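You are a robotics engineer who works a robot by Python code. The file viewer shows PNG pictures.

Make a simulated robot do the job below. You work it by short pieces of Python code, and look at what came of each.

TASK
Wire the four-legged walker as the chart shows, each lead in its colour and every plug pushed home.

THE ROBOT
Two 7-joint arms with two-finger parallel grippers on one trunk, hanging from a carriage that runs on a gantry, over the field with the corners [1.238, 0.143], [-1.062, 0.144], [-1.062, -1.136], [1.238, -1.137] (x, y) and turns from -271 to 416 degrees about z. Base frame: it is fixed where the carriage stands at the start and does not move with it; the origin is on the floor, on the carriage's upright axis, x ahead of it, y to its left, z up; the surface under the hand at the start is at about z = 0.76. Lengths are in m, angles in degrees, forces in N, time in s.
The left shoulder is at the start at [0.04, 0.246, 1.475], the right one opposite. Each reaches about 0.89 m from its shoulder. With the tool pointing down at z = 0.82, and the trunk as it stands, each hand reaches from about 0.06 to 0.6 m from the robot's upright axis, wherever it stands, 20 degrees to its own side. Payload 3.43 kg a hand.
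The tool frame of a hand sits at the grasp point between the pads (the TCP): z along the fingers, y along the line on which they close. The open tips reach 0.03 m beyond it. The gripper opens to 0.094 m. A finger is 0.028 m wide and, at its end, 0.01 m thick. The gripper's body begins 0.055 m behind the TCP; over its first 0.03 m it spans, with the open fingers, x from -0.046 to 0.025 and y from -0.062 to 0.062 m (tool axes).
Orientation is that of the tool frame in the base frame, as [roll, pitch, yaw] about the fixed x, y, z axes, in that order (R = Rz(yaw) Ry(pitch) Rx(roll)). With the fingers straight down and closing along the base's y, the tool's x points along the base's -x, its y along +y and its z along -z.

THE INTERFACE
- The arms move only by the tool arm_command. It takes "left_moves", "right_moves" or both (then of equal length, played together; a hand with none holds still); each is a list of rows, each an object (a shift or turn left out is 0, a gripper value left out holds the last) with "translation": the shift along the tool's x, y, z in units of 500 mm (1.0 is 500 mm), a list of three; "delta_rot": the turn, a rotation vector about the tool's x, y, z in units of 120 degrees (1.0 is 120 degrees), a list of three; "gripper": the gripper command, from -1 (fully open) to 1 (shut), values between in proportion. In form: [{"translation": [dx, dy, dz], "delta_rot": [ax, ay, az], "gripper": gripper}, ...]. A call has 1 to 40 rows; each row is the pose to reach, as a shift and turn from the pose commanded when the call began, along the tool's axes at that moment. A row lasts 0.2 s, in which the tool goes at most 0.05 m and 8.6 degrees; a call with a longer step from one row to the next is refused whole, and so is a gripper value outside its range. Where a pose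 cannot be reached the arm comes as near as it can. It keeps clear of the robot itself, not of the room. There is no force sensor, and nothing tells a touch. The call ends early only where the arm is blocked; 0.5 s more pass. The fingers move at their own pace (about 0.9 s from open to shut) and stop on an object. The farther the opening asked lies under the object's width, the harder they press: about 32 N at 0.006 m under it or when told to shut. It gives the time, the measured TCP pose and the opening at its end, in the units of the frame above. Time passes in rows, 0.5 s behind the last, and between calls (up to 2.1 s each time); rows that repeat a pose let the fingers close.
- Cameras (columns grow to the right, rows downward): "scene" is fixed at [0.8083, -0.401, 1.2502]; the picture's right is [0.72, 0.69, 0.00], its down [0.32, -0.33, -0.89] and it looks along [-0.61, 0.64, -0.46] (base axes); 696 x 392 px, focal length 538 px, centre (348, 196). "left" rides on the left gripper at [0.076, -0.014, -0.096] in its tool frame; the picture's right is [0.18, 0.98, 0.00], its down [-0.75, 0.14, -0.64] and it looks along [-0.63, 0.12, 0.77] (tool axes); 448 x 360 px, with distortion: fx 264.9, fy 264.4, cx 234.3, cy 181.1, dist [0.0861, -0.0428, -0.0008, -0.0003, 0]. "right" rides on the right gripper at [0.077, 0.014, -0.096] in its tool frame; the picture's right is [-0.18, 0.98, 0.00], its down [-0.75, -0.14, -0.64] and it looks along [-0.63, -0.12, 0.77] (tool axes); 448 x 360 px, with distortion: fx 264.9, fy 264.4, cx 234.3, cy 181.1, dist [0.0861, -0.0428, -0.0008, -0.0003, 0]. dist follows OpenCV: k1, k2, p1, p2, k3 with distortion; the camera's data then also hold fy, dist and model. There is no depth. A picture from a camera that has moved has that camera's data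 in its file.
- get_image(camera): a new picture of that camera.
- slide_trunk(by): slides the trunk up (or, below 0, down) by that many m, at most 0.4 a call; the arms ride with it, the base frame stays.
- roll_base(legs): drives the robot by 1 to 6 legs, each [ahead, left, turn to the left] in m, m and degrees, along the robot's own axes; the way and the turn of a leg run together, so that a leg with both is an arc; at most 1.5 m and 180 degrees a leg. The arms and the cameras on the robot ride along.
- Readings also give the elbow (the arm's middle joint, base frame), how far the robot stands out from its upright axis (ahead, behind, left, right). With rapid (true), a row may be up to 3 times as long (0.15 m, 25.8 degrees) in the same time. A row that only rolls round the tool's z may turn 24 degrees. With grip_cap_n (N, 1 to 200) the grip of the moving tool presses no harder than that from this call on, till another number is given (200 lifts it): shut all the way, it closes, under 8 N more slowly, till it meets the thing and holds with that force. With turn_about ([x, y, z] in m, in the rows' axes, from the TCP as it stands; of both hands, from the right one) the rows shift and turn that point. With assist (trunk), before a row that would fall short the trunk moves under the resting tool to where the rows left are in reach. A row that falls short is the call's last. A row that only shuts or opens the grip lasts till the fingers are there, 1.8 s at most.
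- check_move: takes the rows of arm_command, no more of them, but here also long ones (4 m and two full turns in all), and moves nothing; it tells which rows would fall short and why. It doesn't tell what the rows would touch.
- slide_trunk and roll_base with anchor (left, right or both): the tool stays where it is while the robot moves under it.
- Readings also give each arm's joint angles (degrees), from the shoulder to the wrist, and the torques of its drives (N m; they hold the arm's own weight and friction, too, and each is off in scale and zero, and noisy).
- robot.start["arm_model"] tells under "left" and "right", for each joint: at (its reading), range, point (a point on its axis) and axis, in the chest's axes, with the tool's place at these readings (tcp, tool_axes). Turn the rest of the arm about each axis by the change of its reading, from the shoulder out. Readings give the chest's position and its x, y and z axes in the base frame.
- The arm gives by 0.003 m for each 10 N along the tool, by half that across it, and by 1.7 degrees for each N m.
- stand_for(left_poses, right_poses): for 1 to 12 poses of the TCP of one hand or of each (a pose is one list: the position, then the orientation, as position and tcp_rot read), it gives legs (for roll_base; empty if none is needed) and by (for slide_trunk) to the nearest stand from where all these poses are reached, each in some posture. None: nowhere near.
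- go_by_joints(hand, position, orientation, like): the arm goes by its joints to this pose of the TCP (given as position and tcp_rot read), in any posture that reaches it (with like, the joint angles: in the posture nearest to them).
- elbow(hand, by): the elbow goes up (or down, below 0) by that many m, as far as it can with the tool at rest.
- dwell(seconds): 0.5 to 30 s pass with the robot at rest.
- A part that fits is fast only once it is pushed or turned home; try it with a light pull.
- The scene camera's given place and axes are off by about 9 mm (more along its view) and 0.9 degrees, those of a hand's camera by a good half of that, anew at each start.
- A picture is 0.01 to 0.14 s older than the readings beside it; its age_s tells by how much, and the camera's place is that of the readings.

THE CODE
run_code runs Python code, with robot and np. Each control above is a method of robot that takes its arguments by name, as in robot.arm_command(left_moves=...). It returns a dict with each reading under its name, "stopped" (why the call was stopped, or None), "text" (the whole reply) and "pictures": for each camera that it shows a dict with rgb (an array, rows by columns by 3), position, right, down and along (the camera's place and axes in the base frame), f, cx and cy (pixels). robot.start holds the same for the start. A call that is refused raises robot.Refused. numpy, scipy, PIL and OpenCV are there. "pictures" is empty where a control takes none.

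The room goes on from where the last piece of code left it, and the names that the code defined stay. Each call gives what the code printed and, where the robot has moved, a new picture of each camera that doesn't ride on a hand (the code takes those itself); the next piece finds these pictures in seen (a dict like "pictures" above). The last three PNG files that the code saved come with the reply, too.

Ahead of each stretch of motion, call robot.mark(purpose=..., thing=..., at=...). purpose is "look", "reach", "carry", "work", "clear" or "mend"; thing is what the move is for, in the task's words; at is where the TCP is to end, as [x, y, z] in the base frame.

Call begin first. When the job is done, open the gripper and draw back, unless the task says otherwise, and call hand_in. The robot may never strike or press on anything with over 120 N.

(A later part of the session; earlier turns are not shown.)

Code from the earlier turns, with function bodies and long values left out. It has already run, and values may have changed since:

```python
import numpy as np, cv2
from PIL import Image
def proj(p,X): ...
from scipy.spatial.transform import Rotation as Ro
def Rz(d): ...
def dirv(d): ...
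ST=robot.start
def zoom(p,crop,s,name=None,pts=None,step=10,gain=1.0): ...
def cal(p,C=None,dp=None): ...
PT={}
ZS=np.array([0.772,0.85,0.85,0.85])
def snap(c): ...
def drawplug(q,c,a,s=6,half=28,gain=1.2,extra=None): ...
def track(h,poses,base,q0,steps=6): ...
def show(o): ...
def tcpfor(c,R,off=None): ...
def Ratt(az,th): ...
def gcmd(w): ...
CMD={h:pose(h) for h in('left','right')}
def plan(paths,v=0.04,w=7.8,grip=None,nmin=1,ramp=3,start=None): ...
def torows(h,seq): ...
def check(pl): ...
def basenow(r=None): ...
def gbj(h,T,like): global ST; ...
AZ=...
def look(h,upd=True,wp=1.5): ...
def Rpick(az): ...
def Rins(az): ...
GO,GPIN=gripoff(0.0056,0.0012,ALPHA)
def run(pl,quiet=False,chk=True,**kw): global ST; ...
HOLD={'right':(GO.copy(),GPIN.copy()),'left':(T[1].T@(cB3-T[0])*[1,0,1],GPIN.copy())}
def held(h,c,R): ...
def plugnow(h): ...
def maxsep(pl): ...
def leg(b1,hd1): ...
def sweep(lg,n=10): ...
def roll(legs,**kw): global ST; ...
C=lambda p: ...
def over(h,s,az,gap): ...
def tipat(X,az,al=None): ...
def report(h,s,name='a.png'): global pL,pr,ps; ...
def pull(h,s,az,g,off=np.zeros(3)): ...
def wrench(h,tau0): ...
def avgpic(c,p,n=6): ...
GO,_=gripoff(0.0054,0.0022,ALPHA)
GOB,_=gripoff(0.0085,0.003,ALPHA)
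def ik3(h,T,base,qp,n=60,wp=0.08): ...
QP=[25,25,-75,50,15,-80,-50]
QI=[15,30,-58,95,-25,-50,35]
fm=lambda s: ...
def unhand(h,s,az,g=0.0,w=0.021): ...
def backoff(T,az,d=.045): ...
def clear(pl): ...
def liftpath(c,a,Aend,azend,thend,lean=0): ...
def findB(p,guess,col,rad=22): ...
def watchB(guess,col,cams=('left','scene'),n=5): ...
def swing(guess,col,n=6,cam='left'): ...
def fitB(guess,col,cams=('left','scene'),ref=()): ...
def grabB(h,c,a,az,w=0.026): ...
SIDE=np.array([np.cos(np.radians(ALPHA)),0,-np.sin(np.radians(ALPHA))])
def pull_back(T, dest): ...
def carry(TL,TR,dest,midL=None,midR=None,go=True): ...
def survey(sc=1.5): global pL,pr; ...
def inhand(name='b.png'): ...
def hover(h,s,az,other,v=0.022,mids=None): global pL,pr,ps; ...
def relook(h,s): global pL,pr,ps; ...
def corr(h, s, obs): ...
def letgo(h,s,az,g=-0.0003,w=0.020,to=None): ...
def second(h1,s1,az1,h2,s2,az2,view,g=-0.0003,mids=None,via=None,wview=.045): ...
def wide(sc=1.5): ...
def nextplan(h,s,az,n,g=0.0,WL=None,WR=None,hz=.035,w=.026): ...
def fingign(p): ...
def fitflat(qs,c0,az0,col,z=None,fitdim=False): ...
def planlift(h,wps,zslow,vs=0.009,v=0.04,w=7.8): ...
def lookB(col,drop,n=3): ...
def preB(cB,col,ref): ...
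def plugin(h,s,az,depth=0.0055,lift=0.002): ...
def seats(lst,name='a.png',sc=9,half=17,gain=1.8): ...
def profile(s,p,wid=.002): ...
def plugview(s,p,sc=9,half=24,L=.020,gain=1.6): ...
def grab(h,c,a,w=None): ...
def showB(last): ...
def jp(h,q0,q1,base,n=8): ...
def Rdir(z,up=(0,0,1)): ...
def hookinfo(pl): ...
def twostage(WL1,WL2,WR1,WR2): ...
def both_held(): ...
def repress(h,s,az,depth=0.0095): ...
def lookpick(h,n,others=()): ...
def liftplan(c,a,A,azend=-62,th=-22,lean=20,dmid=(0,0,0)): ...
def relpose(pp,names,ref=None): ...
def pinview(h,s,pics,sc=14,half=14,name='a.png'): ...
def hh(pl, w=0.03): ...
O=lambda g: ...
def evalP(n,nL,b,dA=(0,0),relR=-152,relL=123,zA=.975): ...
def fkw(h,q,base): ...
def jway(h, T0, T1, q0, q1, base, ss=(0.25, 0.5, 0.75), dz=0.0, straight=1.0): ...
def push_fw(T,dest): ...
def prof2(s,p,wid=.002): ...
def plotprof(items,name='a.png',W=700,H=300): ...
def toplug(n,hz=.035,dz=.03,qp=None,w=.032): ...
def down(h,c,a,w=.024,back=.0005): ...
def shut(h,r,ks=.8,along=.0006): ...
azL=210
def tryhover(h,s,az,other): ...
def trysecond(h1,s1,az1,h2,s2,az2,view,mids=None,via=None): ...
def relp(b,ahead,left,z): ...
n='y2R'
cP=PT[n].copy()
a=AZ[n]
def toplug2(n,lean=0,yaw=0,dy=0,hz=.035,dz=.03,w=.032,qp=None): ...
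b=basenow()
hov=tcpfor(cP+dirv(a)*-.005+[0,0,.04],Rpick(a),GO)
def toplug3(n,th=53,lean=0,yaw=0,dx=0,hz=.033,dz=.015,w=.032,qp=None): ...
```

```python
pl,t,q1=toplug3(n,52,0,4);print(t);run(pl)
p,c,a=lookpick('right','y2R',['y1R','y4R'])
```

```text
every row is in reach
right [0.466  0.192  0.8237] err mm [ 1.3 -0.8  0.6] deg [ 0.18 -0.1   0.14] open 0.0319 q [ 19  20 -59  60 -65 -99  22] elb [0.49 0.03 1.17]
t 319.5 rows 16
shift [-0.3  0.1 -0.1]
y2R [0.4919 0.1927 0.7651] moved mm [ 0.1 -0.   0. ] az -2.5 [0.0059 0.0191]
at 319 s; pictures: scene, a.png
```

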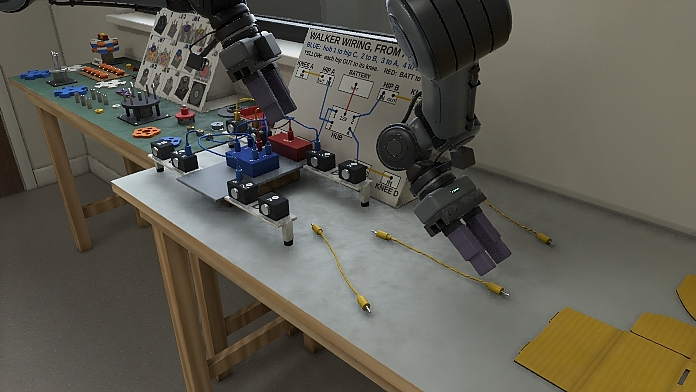

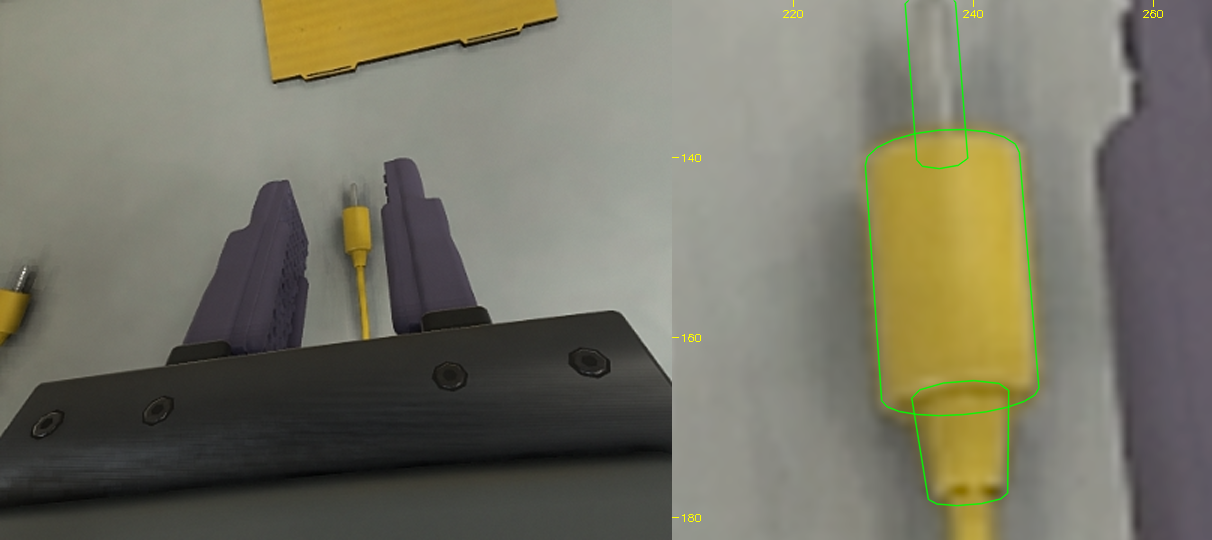

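```python
p,r=down('right',c,a)
```

```text
right [0.4663 0.1942 0.7868] err mm [1.  0.3 1. ] deg [ 0.05 -0.   -0.22] open 0.0244 q [ 26   8 -75  33 -47 -91  16] elb [0.41 0.07 1.17]
t 321.1 rows 6
plug in tool [-6.6  0.  33.6] want [-6.1  0.  32.8] along pin 0.5 side -0.8 az -2.2 [0.0057 0.02  ]
at 321 s; pictures: scene, a.png
```

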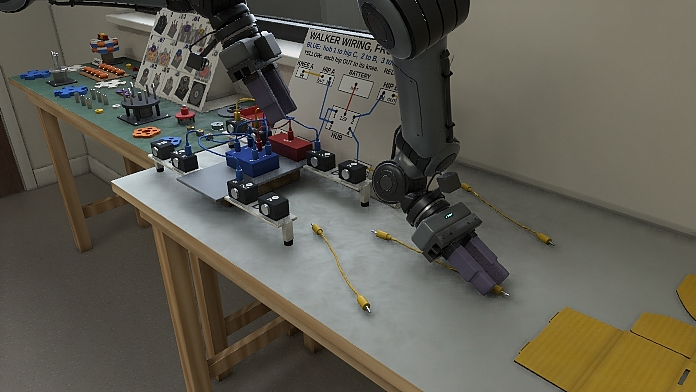

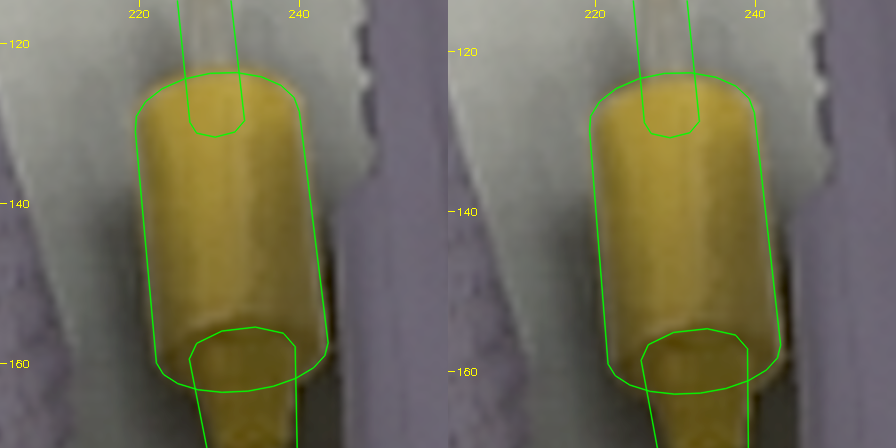

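```python
def close(h):
    T=CMD[h];run({h:[T+(1.0,)]});HOLD[h]=(GO+GPIN*.0005-SIDE*.0005,GPIN.copy())
    p=look(h,wp=0);t,R=p['poses'][h];Image.fromarray(drawplug(cal(p),t+R@HOLD[h][0],R@GPIN,8,28,gain=1.6)).save('a.png');return p
p=close('right')
def liftplan2(c,a,A,azend=-62,th=-22,lean=20,dmid=(0,0,0),th0=52):
    W=liftpath(c,a,A,azend,th,lean);W[0]=tcpfor(np.array(c)+dirv(a)*-.005+[0,0,.035],Ratt(a,th0),GO)
    W=[(CMD['right'][0]+[0,0,.005],CMD['right'][1]),W[0],(W[1][0]+dmid,W[1][1]),(W[2][0]-[0,0,.06],W[2][1]),W[2]]
    pl=planlift('right',W,W[-1][0][2]-.06);print(len(pl['right']),clear(pl),hh(pl).min());check(pl);o=track('right',W,basenow(),ST['right_joint angles']);show(o[1:]);return pl
A=np.array([.302,.203,.975]);pl=liftplan2(c,a,A)
```

```text
right [0.4663 0.1942 0.7868] err mm [1.  0.3 1. ] deg [ 0.05 -0.   -0.22] open 0.0106 q [ 26   8 -75  33 -47 -91  16] elb [0.41 0.07 1.17]
t 321.9 rows 1
24 {'right': {'table': 0.012}} 0.147
every row is in reach
    [  16   22  -59   66  -42 -100    3] err 0.000 marg 15 end 15 elb [0.5  0.02 1.17]
    [ 14  45 -70 108 -19 -83  35] err 0.000 marg 16 end 31 elb [ 0.62 -0.02  1.22]
    [ -8  40 -38 117 -31 -58  53] err 0.000 marg 26 end 26 elb [ 0.6  -0.11  1.2 ]
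    [  1  44 -40 126 -57 -60  82] err 0.000 marg 17 end 17 elb [ 0.62 -0.06  1.21]
at 322 s; pictures: scene, a.png
```

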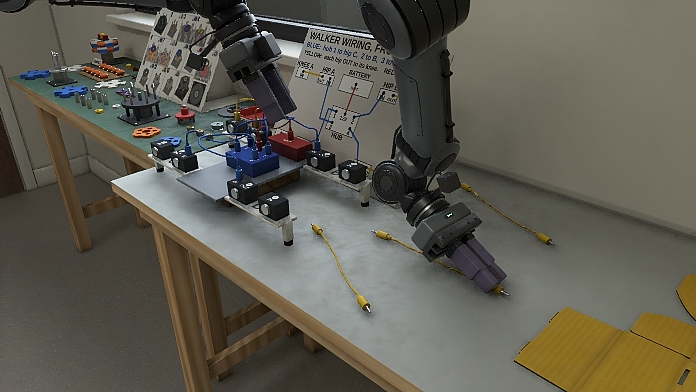

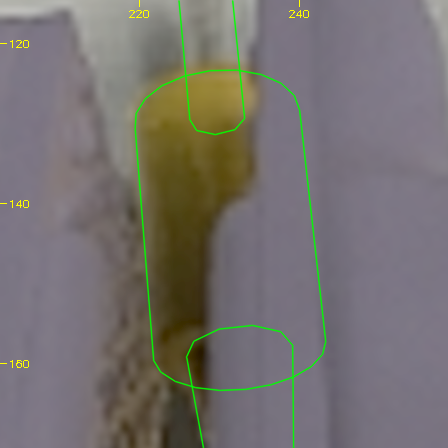

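```python
robot.mark(purpose='carry',thing='second yellow lead, lifted so its other plug hangs',at=pl['right'][-1][0].tolist())
run(pl)
REST=['y1L','y1R','y4R','y4L']
cB,last=watchB((look('left',wp=0) and plugnow('right')+[-.033,.014,-.152]),'y',n=3)
u,v=proj(C(last['scene']),cB)[0]
Image.fromarray(np.hstack([cv2.resize(last['left']['rgb'],None,fx=1.5,fy=1.5,interpolation=cv2.INTER_CUBIC),zoom(last['scene'],(int(u)-90,int(v)-130,int(u)+90,int(v)+50),3,step=20)])).save('a.png')
```

```text
right [0.3109 0.1882 1.0019] err mm [ 0.5  1.  -1.2] deg [-0.04 -0.13  0.16] open 0.0107 q [ 11  49 -52 126 -53 -58  88] elb [ 0.64 -0.03  1.24]
t 327.1 rows 24
left [239.  126.7] sd [0. 0.] 3
scene [391.1 196.6] sd [0.  0.2] 3
B [0.2679 0.2204 0.8272]
at 327 s; pictures: scene, a.png
```

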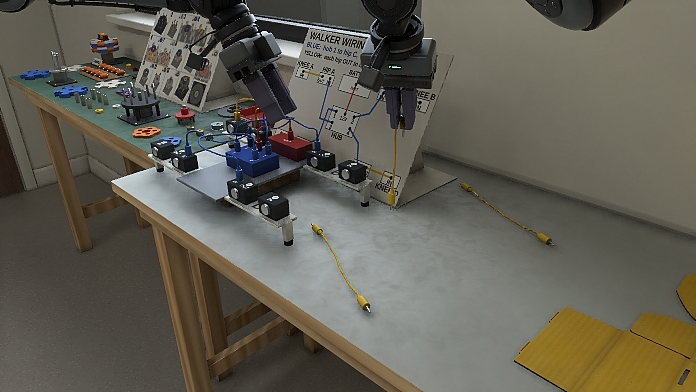

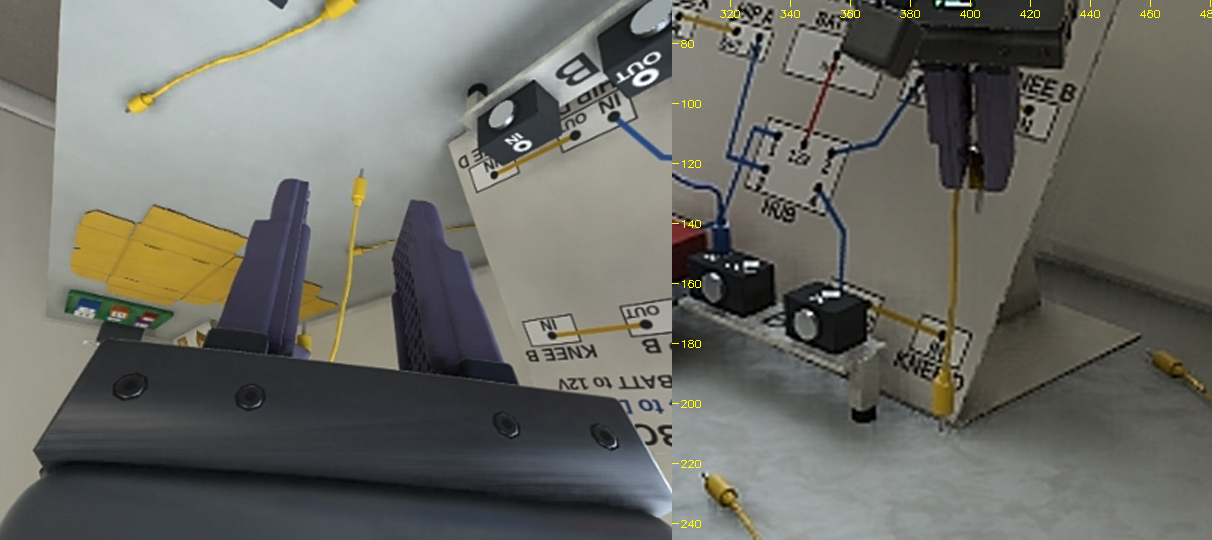

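```python
cB=cB+[.003,0,-.003];T=tcpfor(cB,Rins(azL),GOB);pre=tcpfor(cB+dirv(azL)*0.04,Rins(azL),GOB)
pl=plan({'left':[(pre[0]+dirv(azL)*.04+[0,0,.03],pre[1]),pre,T]},v=0.035);cl=clear(pl);print(cl,hh(pl).min());assert min(cl['left'].values())>.025
robot.mark(purpose='reach',thing='hanging plug of second yellow lead',at=T[0].tolist())
cB,aB=preB(cB,'y',REST)
```

```text
{'left': {'table': 0.063, 'walker': 0.042, 'chart': 0.085}} 0.025
{'left': {'table': 0.063, 'walker': 0.039, 'chart': 0.096}}
left [0.2191 0.1922 0.8508] err mm [-1.8  0.6 -0.3] deg [ 0.05 -0.09 -0.  ] open 0.0361 q [  0  12 -52  86 -12 -48   8] elb [-0.14 -0.05  1.13]
t 330.4 rows 9
[[223.0, 183.3], [223.0, 183.4], [223.0, 183.4]]
y1R 340 res 0.37 [-0.9  0.2] -22.2 False
B [0.273  0.2216 0.8247] [-0.04  -0.002 -0.999]
at 330 s; pictures: scene, a.png
```

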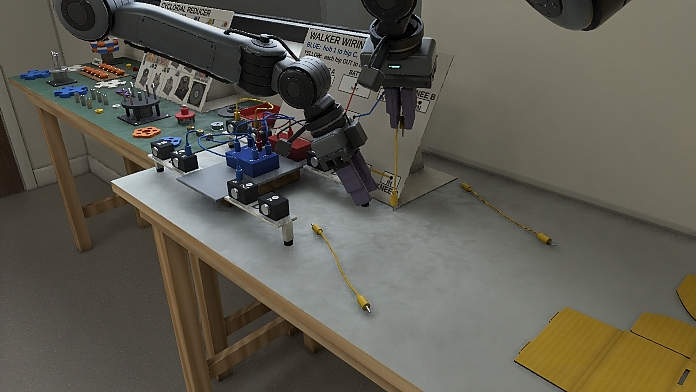

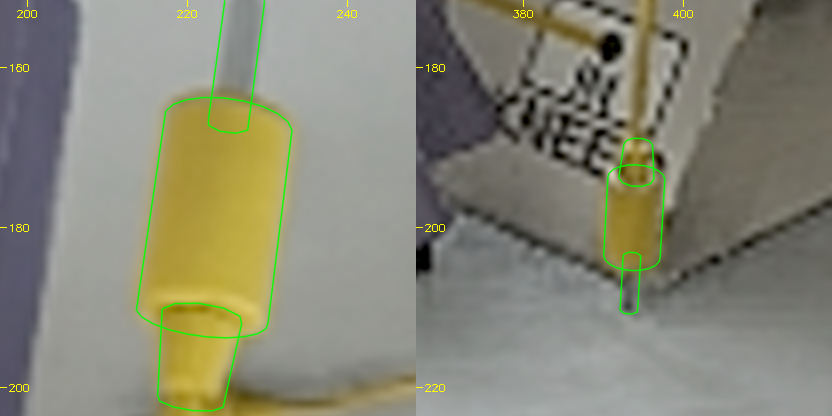

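```python
aB=aB*[.6,.6,1];aB/=np.linalg.norm(aB)
p=grabB('left',cB+[0,0,.0012]-dirv(azL)*.0004,aB,azL)
```

```text
left [0.261  0.2129 0.8504] err mm [ 2.3 -0.1 -2.8] deg [0.11 0.15 0.01] open 0.011 q [  4   5 -54  79 -11 -50   7] elb [-0.1  -0.02  1.13]
t 332.3 rows 7
at 332 s; pictures: scene, a.png
```

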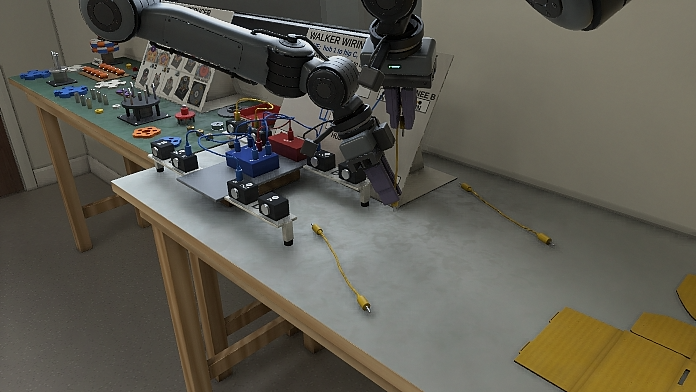

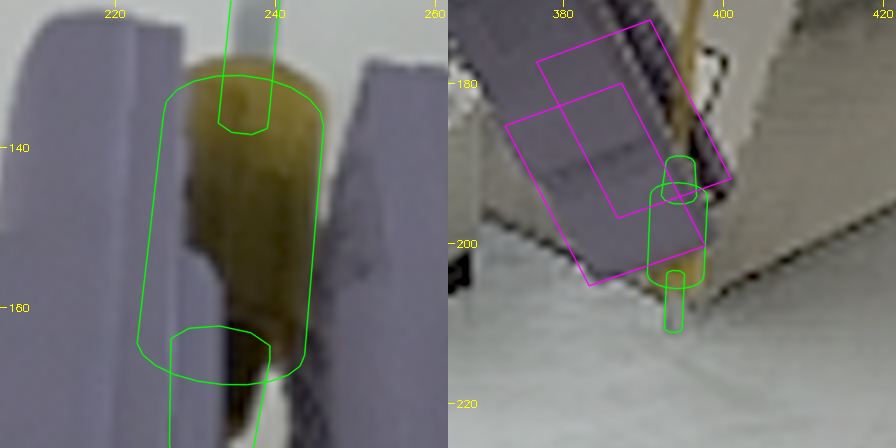

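```python
HOLD['left']=(GOB+GPIN*.0011+SIDE*.0007,GPIN.copy())
SC=(-.355,-.275,66)
TL=held('left',[-.272,.055,.965],Rins(178));TR=held('right',[-.16,.045,.968],Rins(245))
mL=held('left',plugnow('left')+[-.054,-.013,.057],Rins(206));mR=held('right',plugnow('right')+[.01,.03,-.003],Ratt(-75,-25))
WL=[mL,pull_back(TL,SC)];WR=[mR,pull_back(TR,SC)]
pl=plan({'left':WL,'right':WR},v=.024,w=6);print(len(pl['left']),maxsep(pl),clear(pl),hh(pl,.012));hookinfo(pl);r=check(pl)
if 'every row' in r['text'] and hh(pl,.012).min()>.025 and maxsep(pl).max()<.158:
    robot.mark(purpose='carry',thing='second yellow lead to knee C IN and hip C OUT',at=over('left','kC',178,0)[0].tolist())
    run(pl);print(both_held())
    pL=look('left',wp=1.5);pr=look('right',wp=1.5);ps=snap('scene');wide()
    u,v=proj(C(ps),(plugnow('left')+plugnow('right'))/2+[0,0,.02])[0];Image.fromarray(zoom(ps,(int(u)-70,max(0,int(v)-60),int(u)+70,max(0,int(v)-60)+120),5,gain=1.7,step=20)).save('a.png')
```

```text
13 [0.152 0.146 0.137 0.131 0.127 0.121 0.116 0.112 0.11  0.11  0.111 0.112
 0.112] {'left': {'table': 0.066, 'walker': 0.058, 'chart': 0.087}, 'right': {}} [0.028 0.034 0.043 0.055 0.063 0.06  0.056 0.051 0.047 0.047 0.05  0.053
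 0.053]
low hand, other plug (away, lateral, above, dist): [('l', 16, -27, 148, 152), ('l', 27, -26, 140, 145), ('l', 47, -24, 126, 137), ('l', 68, -21, 109, 131), ('l', 84, -17, 93, 126), ('l', 91, -12, 78, 121), ('l', 95, -11, 64, 115), ('l', 99, -10, 50, 111), ('l', 103, -9, 36, 109), ('l', 106, -7, 23, 109), ('l', 109, -6, 12, 110), ('l', 111, -6, 5, 111), ('l', 112, -6, 2, 112)]
every row is in reach
left [0.0899 0.2201 0.9922] err mm [ 0.9  2.3 -0.8] deg [-0.03  0.09 -0.04] open 0.011 q [ -3  21 -22 114 -74 -52  38] elb [-0.21 -0.05  1.15]
right [0.2113 0.2337 0.9931] err mm [-0.2 -0.3 -1.5] deg [-0.19  0.19  0.16] open 0.0108 q [ 20  29 -69 114 -24 -84  96] elb [0.54 0.02 1.18]
t 335.4 rows 13
True
at 335 s; pictures: scene, c.png, a.png
```

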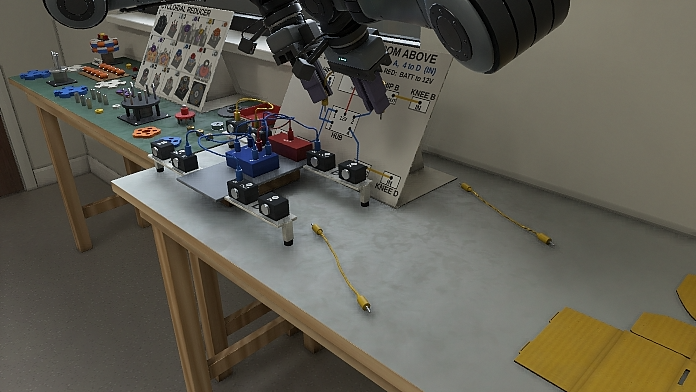

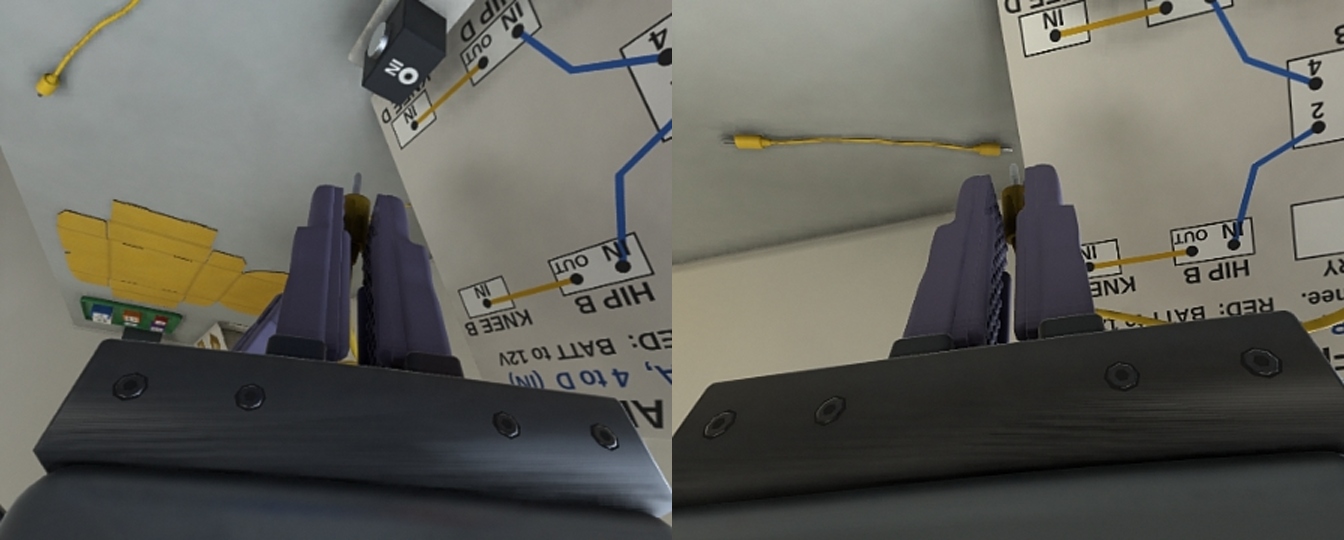

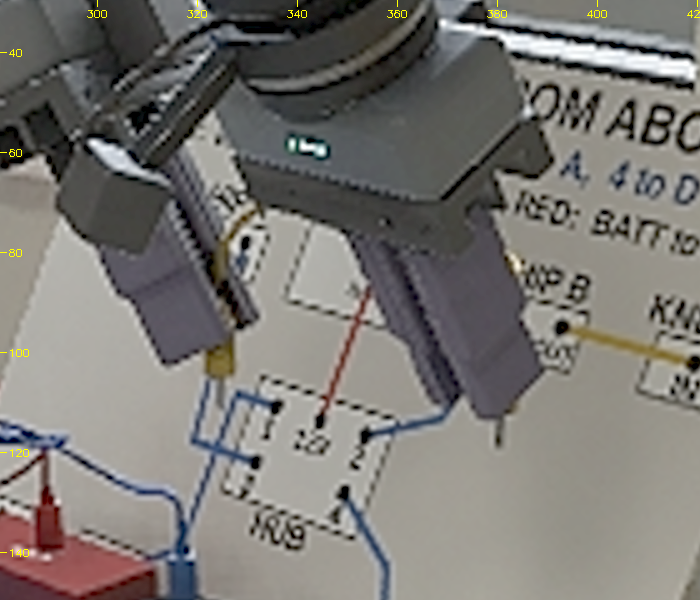

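```python
lg=leg(SC[:2],SC[2]);sw=sweep(lg);print(lg,sw);assert min(sw.values())>.02
roll([lg]);survey();print(plugnow('left'),plugnow('right'),both_held())
oth=held('right',[-.154,.036,.904],Rins(256));tryhover('left','kC',178,oth)
```

```text
[-0.27367542359750363, 0.4563506153438694, -21.535583026014592] {'table': 0.205, 'walker': 0.129, 'chart': 0.135, 'wall': 0.265, 'cam': 0.338}
base [-0.3492 -0.2751  1.4696 66.0032] None t 338.8
347 {'kC': ([0.4, -1.2], 0.86), 'Co': ([0.3, -1.3], 0.89)}
left n 2 shift mm [-0.6  1.1  0.2] deg [ 0.04 -0.01  0.04] rms px 0.03
348 {'Do': ([0.7, 0.8], 0.91), 'kD': ([0.4, 0.8], 0.82)}
right n 2 shift mm [-0.4 -0.4 -0.2] deg [-0.02 -0.01 -0.04] rms px 0.06
[-0.26809078  0.05643839  0.9644773 ] [-0.15542044  0.0448333   0.96666706] True
8 [0.113 0.111 0.108 0.106 0.106 0.107 0.109 0.11 ] {'left': {'walker': 0.025}, 'right': {'walker': 0.075}} [0.055 0.053 0.05  0.05  0.052 0.056 0.058 0.059]
every row is in reach
    [ 10  30 -49  94 -42 -37  27] err 0.000 marg 20 end 42 elb [-0.67 -0.01  1.17]
    [ 24  34 -82 108  -2 -69  77] err 0.000 marg 30 end 36 elb [ 0.09 -0.29  1.2 ]
seen at [373.  41.]
at 339 s; pictures: scene, c.png
```

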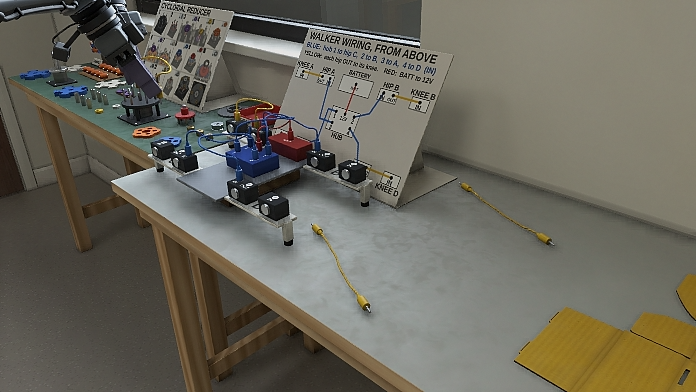

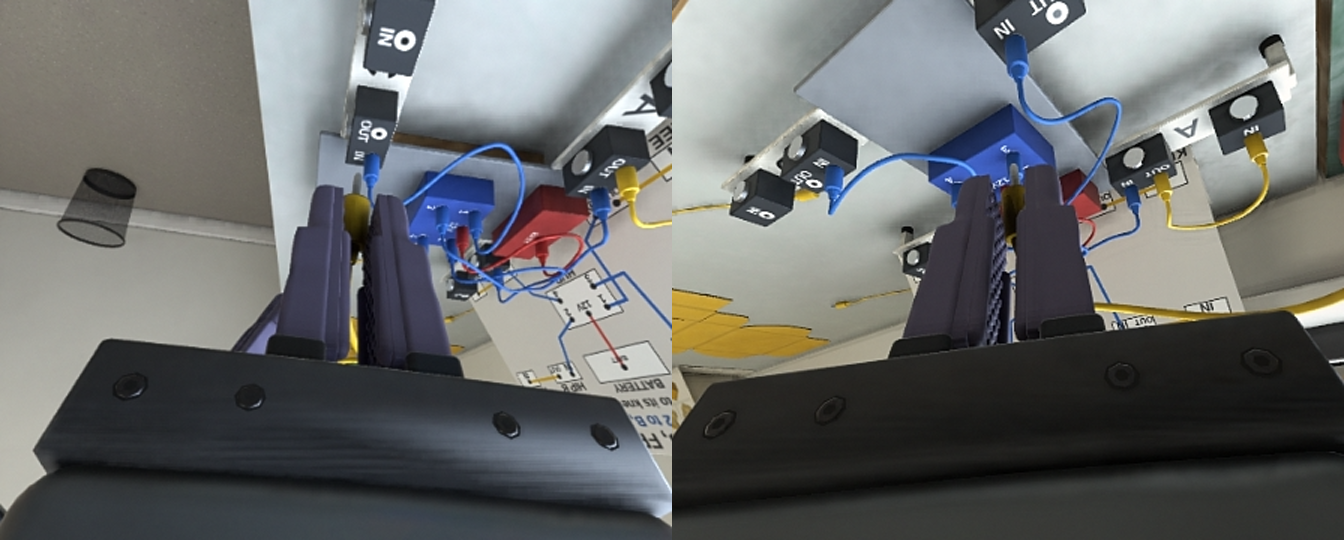

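```python
hover('left','kC',178,oth);pinview('left','kC',[pL,pr,ps],name='b.png')
```

```text
0.113 {'left': {'walker': 0.025}, 'right': {'walker': 0.075}}
left [-0.2597  0.0775  0.8878] err mm [ 3.4 -0.6 -0.6] deg [ 0.09  0.1  -0.05] open 0.011 q [  0  21 -32  93 -46 -44  14] elb [-0.64 -0.07  1.15]
right [-0.1594  0.0151  0.9323] err mm [-0.3 -0.3  1.7] deg [-0.25  0.24 -0.01] open 0.0105 q [ 34  34 -91 108 -16 -68  97] elb [ 0.1  -0.25  1.22]
t 340.8 rows 8
right n 2 shift mm [ 0.3 -0.2  0.5] deg [ 0.01 -0.07 -0.08] rms px 0.02
tip-socket mm [ 1.4 -0.4  3.6]
at 341 s; pictures: scene, a.png, b.png
```

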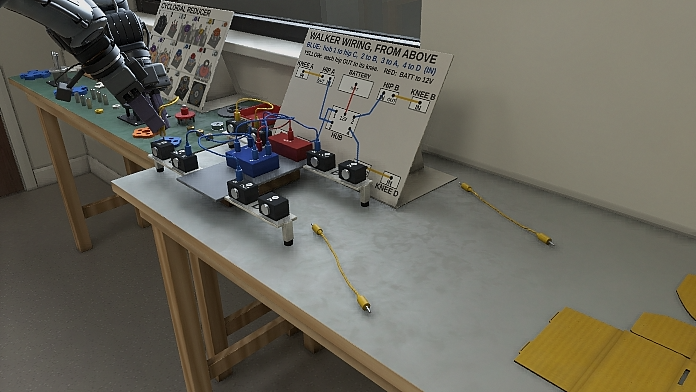

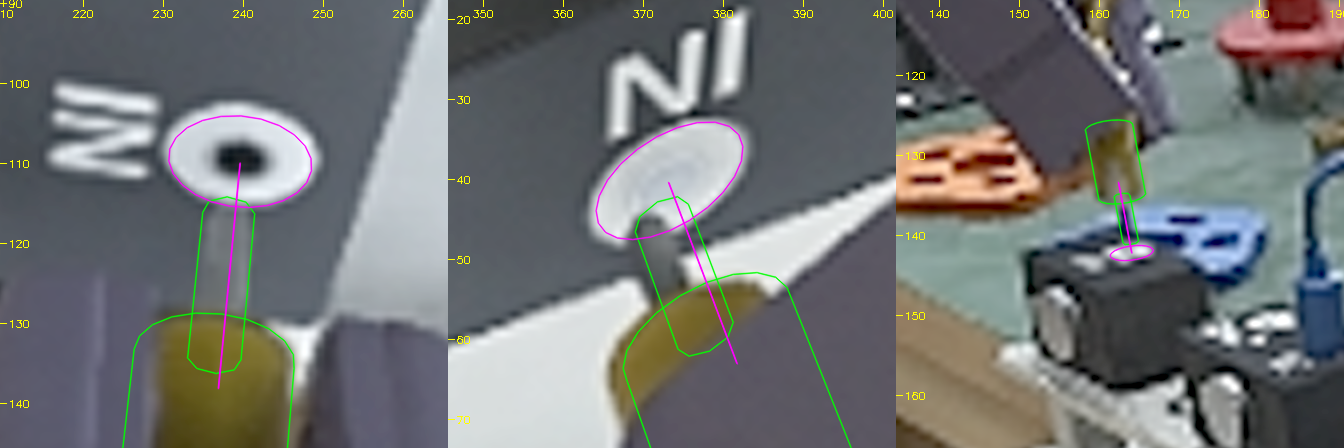

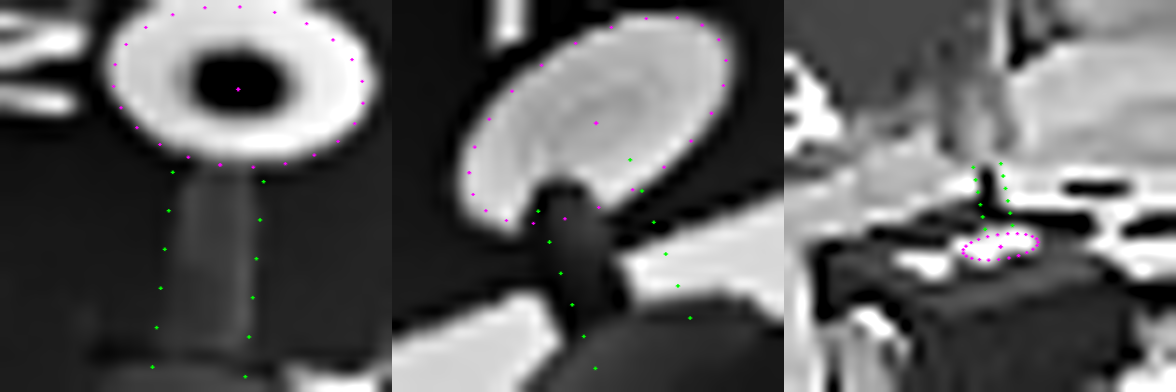

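```python
corr('left','kC',[(pL,.15,.5),(pr,-2.2,.8)])
plugin('left','kC',178,0.008,lift=.002)
```

```text
plug shift mm [ 1.2  0.2 -0.3]
left [-0.2638  0.0772  0.872 ] err mm [ 0.5 -0.6  8.3] deg [-0.12 -0.8  -0.25] open 0.011 q [  0  21 -33  90 -43 -41  11] elb [-0.65 -0.07  1.15]
t 342.5 rows 8
force [  5.1   4.1 -22.9] dtau [-4.01  3.91 -0.88 -7.85  0.68 -1.62 -0.07]
right n 2 shift mm [-0.5 -0.3  0.1] deg [-0.01 -0.   -0.03] rms px 0.02
face above top mm [ 0.3 -1.2  0.1]
left [-0.2634  0.0772  0.8722] err mm [ 0.9 -0.6 -1.6] deg [-0.01 -0.3  -0.1 ] open 0.011 q [  0  21 -33  90 -44 -42  11] elb [-0.65 -0.07  1.15]
t 343.1 rows 2
force [-3.4  0.   1.4] dtau [ 0.55  1.3   0.47 -0.4  -0.15 -0.53  0.01]
right n 2 shift mm [-0.  -0.6 -0.2] deg [-0.05  0.01 -0.07] rms px 0.02
face above top mm [ 0.4 -1.   0.2]
at 343 s; pictures: scene, a.png
```

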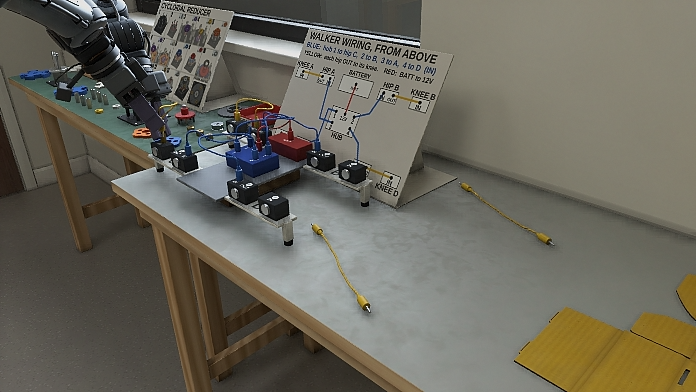

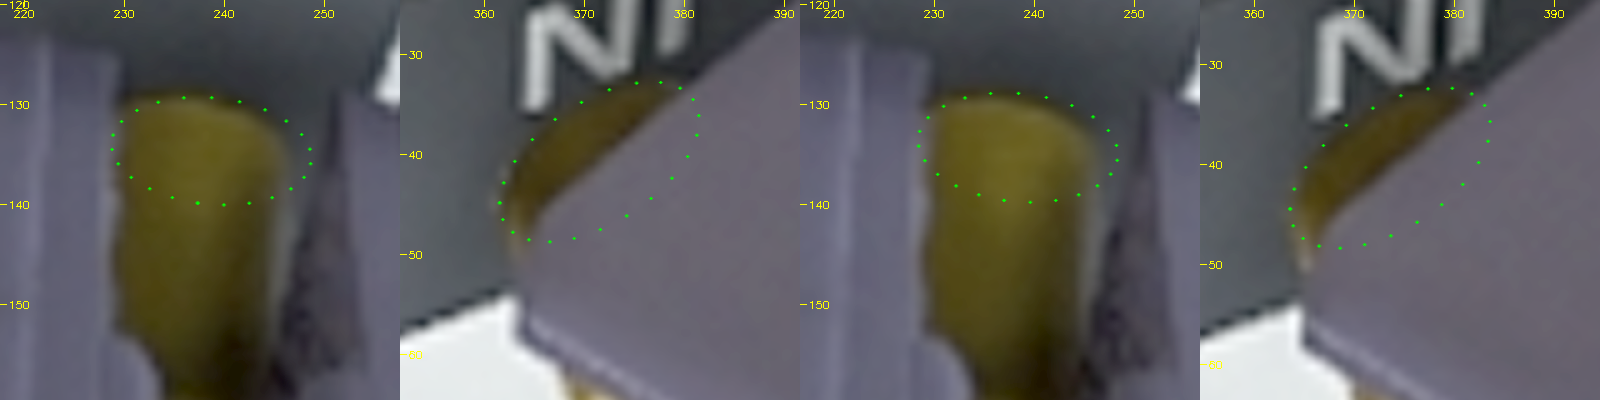

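```python
view=tipat([-.31,.11,.895],166)
trysecond('left','kC',178,'right','Co',222,view)
second('left','kC',178,'right','Co',222,view,g=-.0005)
pinview('right','Co',[pr,pL,ps],name='b.png');wide()
```

```text
9 {'left': {'table': 0.088, 'walker': 0.013}, 'right': {'table': 0.099, 'walker': 0.024}} [0.062 0.06  0.052 0.052 0.053 0.05  0.048 0.053 0.054]
every row is in reach
cord span [0.117 0.113 0.106 0.1   0.093 0.087 0.081 0.077 0.076]
    [ 18  42 -51  99 -54 -25  29] err 0.000 marg 27 end 29 elb [-0.71  0.04  1.22]
    [ 23  14 -83  85  18 -81  87] err 0.000 marg 33 end 33 elb [-0.01 -0.24  1.16]
seen at [222. 155.]
{'left': {'table': 0.086, 'walker': 0.011}, 'right': {'table': 0.099, 'walker': 0.024}}
left [-0.3263  0.1127  0.9327] err mm [ 0.8 -1.6  1.3] deg [-0.02 -0.1   0.2 ] open 0.0451 q [  4  30 -26  97 -67 -35  18] elb [-0.68 -0.03  1.18]
right [-0.1878  0.0628  0.8867] err mm [ 0.2 -0.4 -0.3] deg [-0.13 -0.25 -0.14] open 0.011 q [ 26  14 -83  85  -5 -82 109] elb [ 0.   -0.23  1.17]
t 346.3 rows 9
tip-socket mm [0.3 0.2 3.5]
at 346 s; pictures: scene, a.png, b.png, c.png
```

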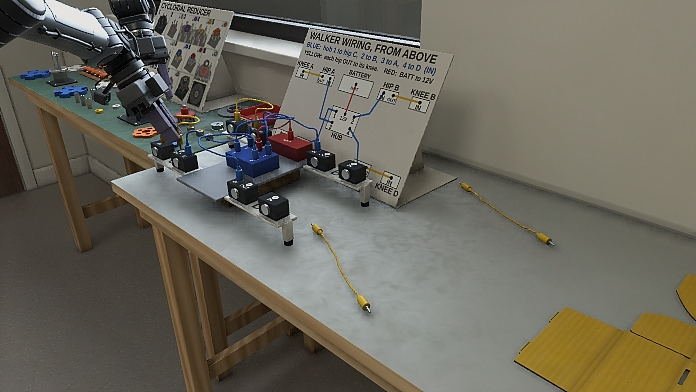

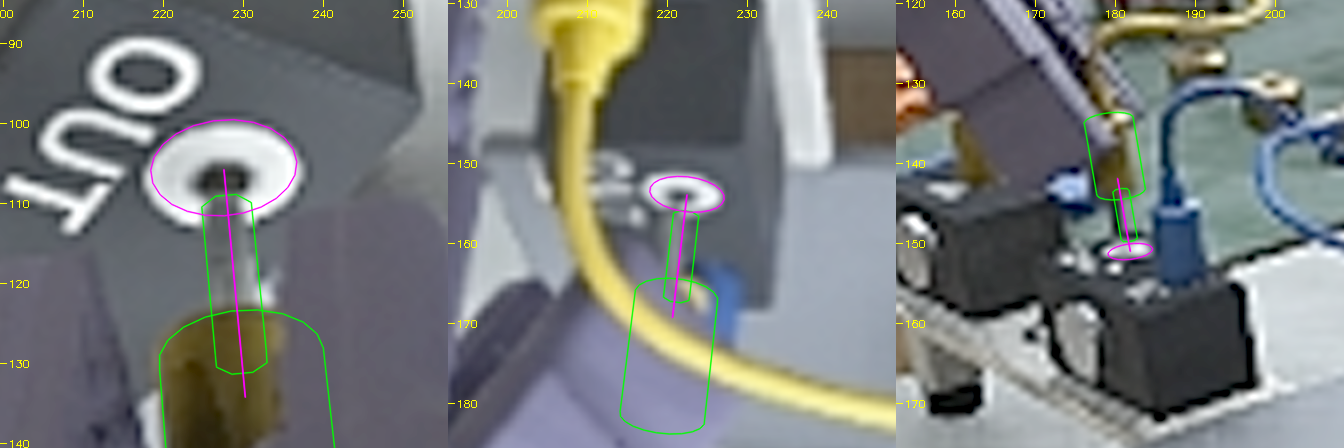

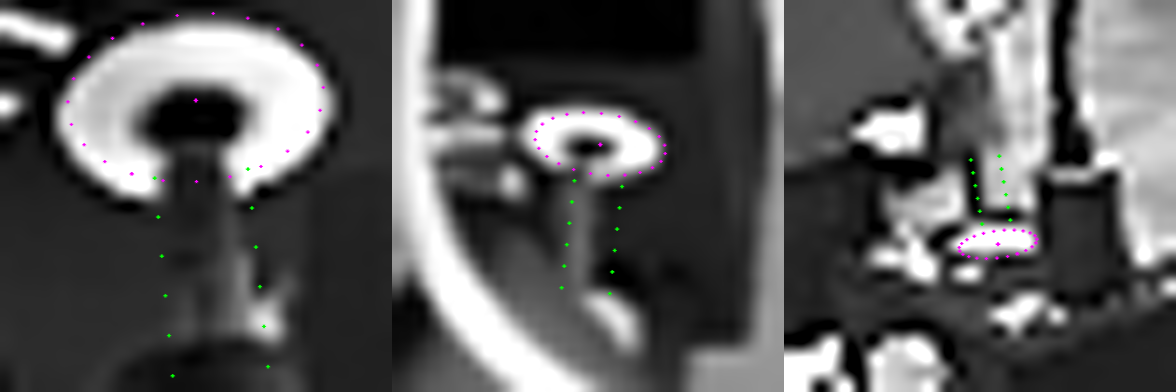

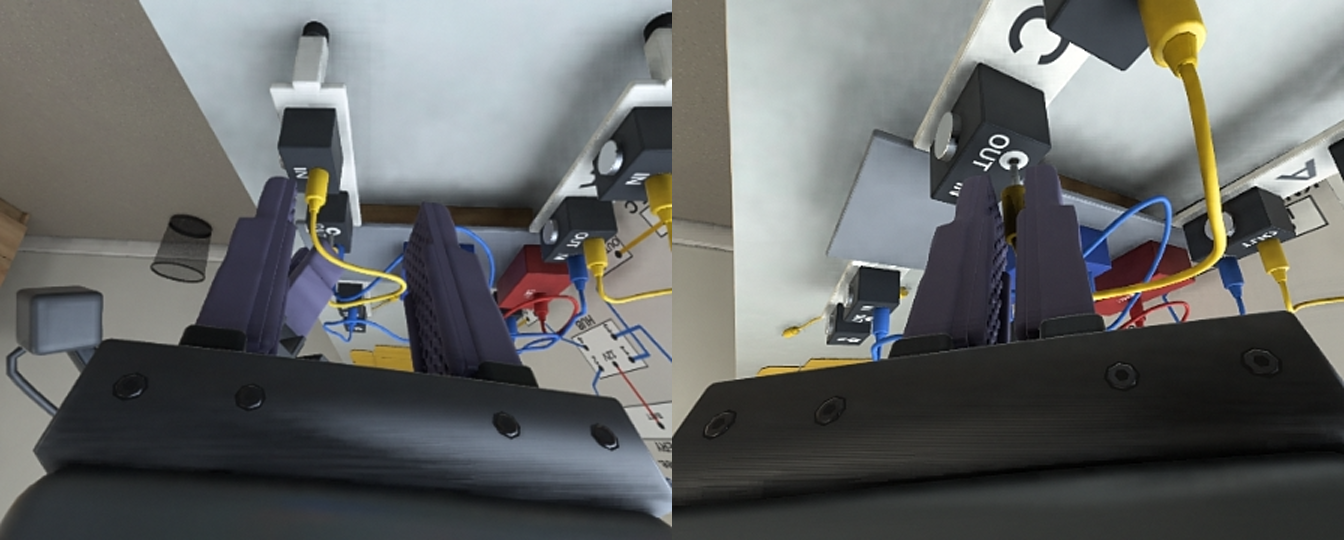

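```python
corr('right','Co',[(pr,-.3,-1.0),(pL,-.2,-.2)])
plugin('right','Co',222,0.008,lift=.0024)
```

```text
plug shift mm [-0.2 -0.3 -0.4]
right [-0.1887  0.063   0.8708] err mm [-0.8 -0.5  8.4] deg [ 0.41 -0.85 -0.24] open 0.0111 q [ 27  13 -85  81  -3 -79 110] elb [-0.   -0.22  1.17]
t 348.0 rows 8
force [ -2.9   7.2 -24.3] dtau [-5.91  1.07 -2.67 -4.73 -0.76  2.31  0.01]
face above top mm [-0.1 -0.1  0.2]
right [-0.1872  0.0629  0.8715] err mm [ 0.7 -0.6 -1.5] deg [0.  0.  0.3] open 0.0111 q [ 26  14 -84  82  -4 -79 109] elb [-0.   -0.22  1.17]
t 348.9 rows 2
force [-2.6 -2.5  7. ] dtau [-0.43 -1.57  0.05  2.82  0.08 -0.04  0.05]
face above top mm [ 0.  -0.1  0.6]
at 349 s; pictures: scene, a.png
```

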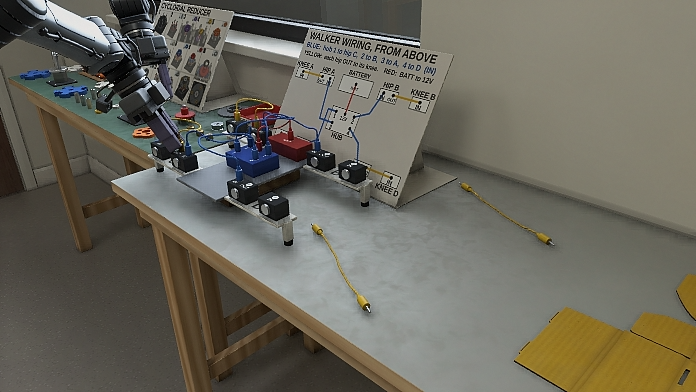

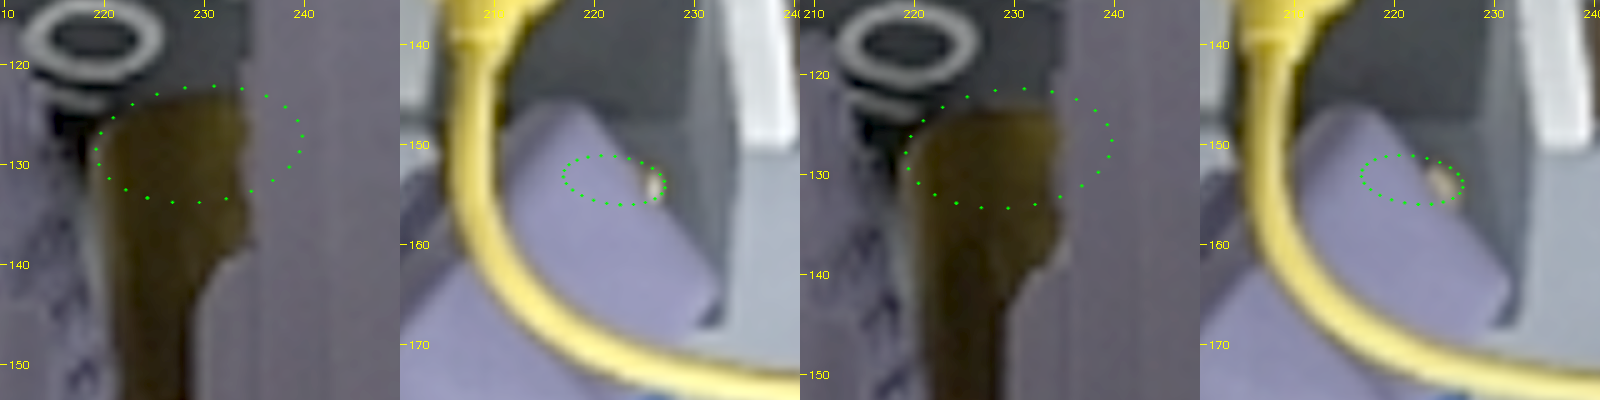

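```python
AZ['y4L']=160;AZ['y1L']=157
QL=[20,20,-50,60,0,-85,-90]
def evalL(n,b,A,s1,s2,relR=-149,relL=123):
    base=(b[0],b[1],1.471,b[2]);c=PT[n].copy();a=AZ[n]
    r1=ik3('right',tcpfor(c,Rpick(a),GO),base,QL,40)
    azR=b[2]+relR;A=np.array(A)
    r2=ik3('right',tcpfor(A,Ratt(azR,-22),GO),base,[20,45,-65,120,-30,-55,70],40)
    B=A-dirv(azR)*.033-[0,0,.152]
    r3=ik3('left',tcpfor(B,Rins(b[2]+relL),GOB),base,QI,40)
    r4=ik3('left',over('left',s1,318,0),base,[15,15,-70,85,30,-70,60],40)
    r5=ik3('right',over('right',s2,2,0),base,[15,30,-60,95,-25,-45,35],40)
    print(b)
    for nm,r in zip(('pick','hang','grabB','L hip','R knee'),(r1,r2,r3,r4,r5)):print('   ',nm,fm(r),np.round(r[3][3],2))
for b in[(.39,-.23,126),(.37,-.25,120),(.40,-.26,122)]:evalL('y4L',b,(.345,.09,.975),'Do','kD')
for b in[(.44,.0,124),(.42,.02,120),(.40,.0,116)]:evalL('y1L',b,(.43,.34,.975),'Bo','kB')
```

```text
(0.39, -0.23, 126)
    pick [  10   20  -81   58   32    5 -138] m28 [0.6  0.05 1.15]
    hang [ 15  57 -65 132 -39 -58  85] m12 [0.75 0.16 1.28]
    grabB [ 13   9 -71  79 -10 -47  27] m16 [ 0.1  -0.29  1.14]
    L hip [ 12  19 -62  85  18 -66  58] m26 [ 0.05 -0.32  1.15]
    R knee [ 18  21 -62  84 -28 -41  36] m28 [0.57 0.1  1.17]
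(0.37, -0.25, 120)
    pick [  13   20  -82   56   26    8 -139] m28 [0.6  0.02 1.15]
    hang [ 19  55 -64 129 -45 -56  90] m15 [0.75 0.11 1.27]
    grabB [ 15   8 -70  77 -13 -46  28] m16 [ 0.07 -0.26  1.15]
    L hip [ 12  20 -63  86  22 -68  60] m27 [ 0.02 -0.31  1.15]
    R knee [ 20  19 -62  81 -32 -39  33] m26 [0.57 0.06 1.17]
(0.4, -0.26, 122)
    pick [  15   17  -81   52   26    7 -137] m25 [0.6  0.02 1.15]
    hang [ 22  52 -64 126 -50 -56  94] m17 [0.75 0.12 1.26]
    grabB [ 16   9 -68  75 -16 -44  29] m16 [ 0.09 -0.28  1.15]
    L hip [ 13  19 -58  83  15 -65  61] m26 [ 0.05 -0.32  1.15]
    R knee [ 23  16 -61  76 -32 -38  34] m24 [0.57 0.06 1.17]
(0.44, 0.0, 124)
    pick [  15   23  -76   52   25   10 -134] m30 [0.66 0.3  1.16]
    hang [ 14  63 -64 132 -35 -53  82] m11 [0.83 0.38 1.3 ]
    grabB [ 15   4 -74  74 -10 -47  29] m12 [ 0.16 -0.02  1.15]
    L hip [  7  28 -55  92  11 -63  62] m36 [ 0.07 -0.14  1.16]
    R knee [ 21  11 -66  77 -25 -43  34] m18 [0.58 0.3  1.16]
(0.42, 0.02, 120)
    pick [  14   23  -78   54   24   11 -136] m30 [0.66 0.3  1.16]
    hang [ 12  62 -65 133 -32 -57  80] m10 [0.83 0.37 1.29]
    grabB [ 13   7 -74  78  -8 -48  27] m14 [ 0.14 -0.    1.14]
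    L hip [  3  33 -58  97  19 -64  64] m40 [ 0.03 -0.12  1.17]
    R knee [ 19  10 -67  79 -24 -45  31] m18 [0.58 0.3  1.15]
(0.4, 0.0, 116)
    pick [  17   22  -78   51   20   14 -137] m29 [0.65 0.28 1.16]
    hang [ 15  62 -64 131 -37 -54  84] m12 [0.83 0.32 1.3 ]
    grabB [ 15   5 -73  74 -11 -46  29] m12 [0.12 0.02 1.15]
    L hip [  4  32 -60  97  23 -66  64] m39 [ 0.01 -0.11  1.17]
    R knee [ 19  10 -67  78 -27 -43  29] m18 [0.58 0.27 1.16]
at 349 s; pictures: none, as the robot has not moved
```

```python
SD=(.385,-.25,122)
b=basenow();UP=(relp(b,.31,-.14,.985),Ratt(b[3]-115,-12));WAIT3=(np.array([.19,-.075,.99]),Rins(236))
Tn=over('right','Co',222,0);st=dict(CMD);st['right']=Tn
WL=[(np.array([-.36,.06,.975]),Rins(173)),pull_back(WAIT3,SD)];WR=[backoff(Tn,222),(np.array([-.17,.0,.965]),Ratt(255,-24)),UP]
pl=plan({'left':WL,'right':WR},start=st,v=.03,grip={'right':lambda f:gcmd(.019 if f<.35 else .032),'left':gcmd(.036)})
print(len(pl['right']),clear(pl),hh(pl),WL[-1][0],UP[0]);check(pl)
show(track('left',WL,b,ST['left_joint angles']));o=track('right',WR,b,ST['right_joint angles']);show(o)
sb=(SD[0],SD[1],1.471,SD[2]);U2=push_fw(UP,SD);cP=PT['y4L'].copy();cP[2]=ZS[0];a=AZ['y4L']
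hov=tcpfor(cP+dirv(a)*-.008+[0,0,.035],Rpick(a),GO);q1=ik3('right',hov,sb,QL)[0];print(U2[0],np.round(q1))
W=jway('right',U2,hov,o[-1][0],q1,sb,dz=.02)+[hov];show(track('right',W,sb,o[-1][0]))
p2=plan({'right':W},start={'right':U2});print(len(p2['right']),clear(p2),clear({'right':[tcpfor(cP,Rpick(a),GO)+(None,)]}))
```

```text
16 {'left': {'walker': 0.089}, 'right': {'table': 0.086, 'walker': 0.011}} [0.049 0.048 0.051 0.07  0.09  0.107 0.121 0.129 0.135 0.14  0.144 0.148
 0.152 0.155 0.158 0.159] [-0.31426493 -0.01717838  0.99      ] [-0.09631867 -0.05044023  0.985     ]
every row is in reach
    [ 12  53 -52 118 -48 -30  42] err 0.000 marg 21 end 26 elb [-0.77  0.02  1.26]
    [ 10  47 -60 126 -41 -48  49] err 0.000 marg 18 end 18 elb [-0.74  0.01  1.22]
    [ 25  14 -87  90  20 -87  89] err 0.000 marg 28 end 28 elb [-0.   -0.23  1.17]
    [  9  30 -66 114   3 -77  58] err 0.000 marg 29 end 29 elb [ 0.05 -0.34  1.17]
    [-24 -13  -1 121 -19 -93 -51] err 0.000 marg 9 end 10 elb [-0.22 -0.41  1.16]
[0.33945176 0.08708361 0.985     ] [  12.   26.  -80.   69.   26.    1. -141.]
    [-20  17 -15 116 -38 -59 -37] err 0.000 marg 11 end 27 elb [ 0.7  -0.11  1.16]
    [ -6  38 -49 108  -1 -37 -69] err 0.000 marg 28 end 35 elb [0.74 0.01 1.19]
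    [   8   36  -74   93   20  -20 -104] err 0.000 marg 37 end 51 elb [0.7  0.05 1.18]
    [  22   26  -99   67   36   -4 -129] err 0.000 marg 42 end 42 elb [0.62 0.07 1.17]
24 {'right': {'table': 0.039, 'walker': 0.016}} {'right': {'table': 0.004, 'walker': 0.004}}
at 349 s; pictures: scene
```

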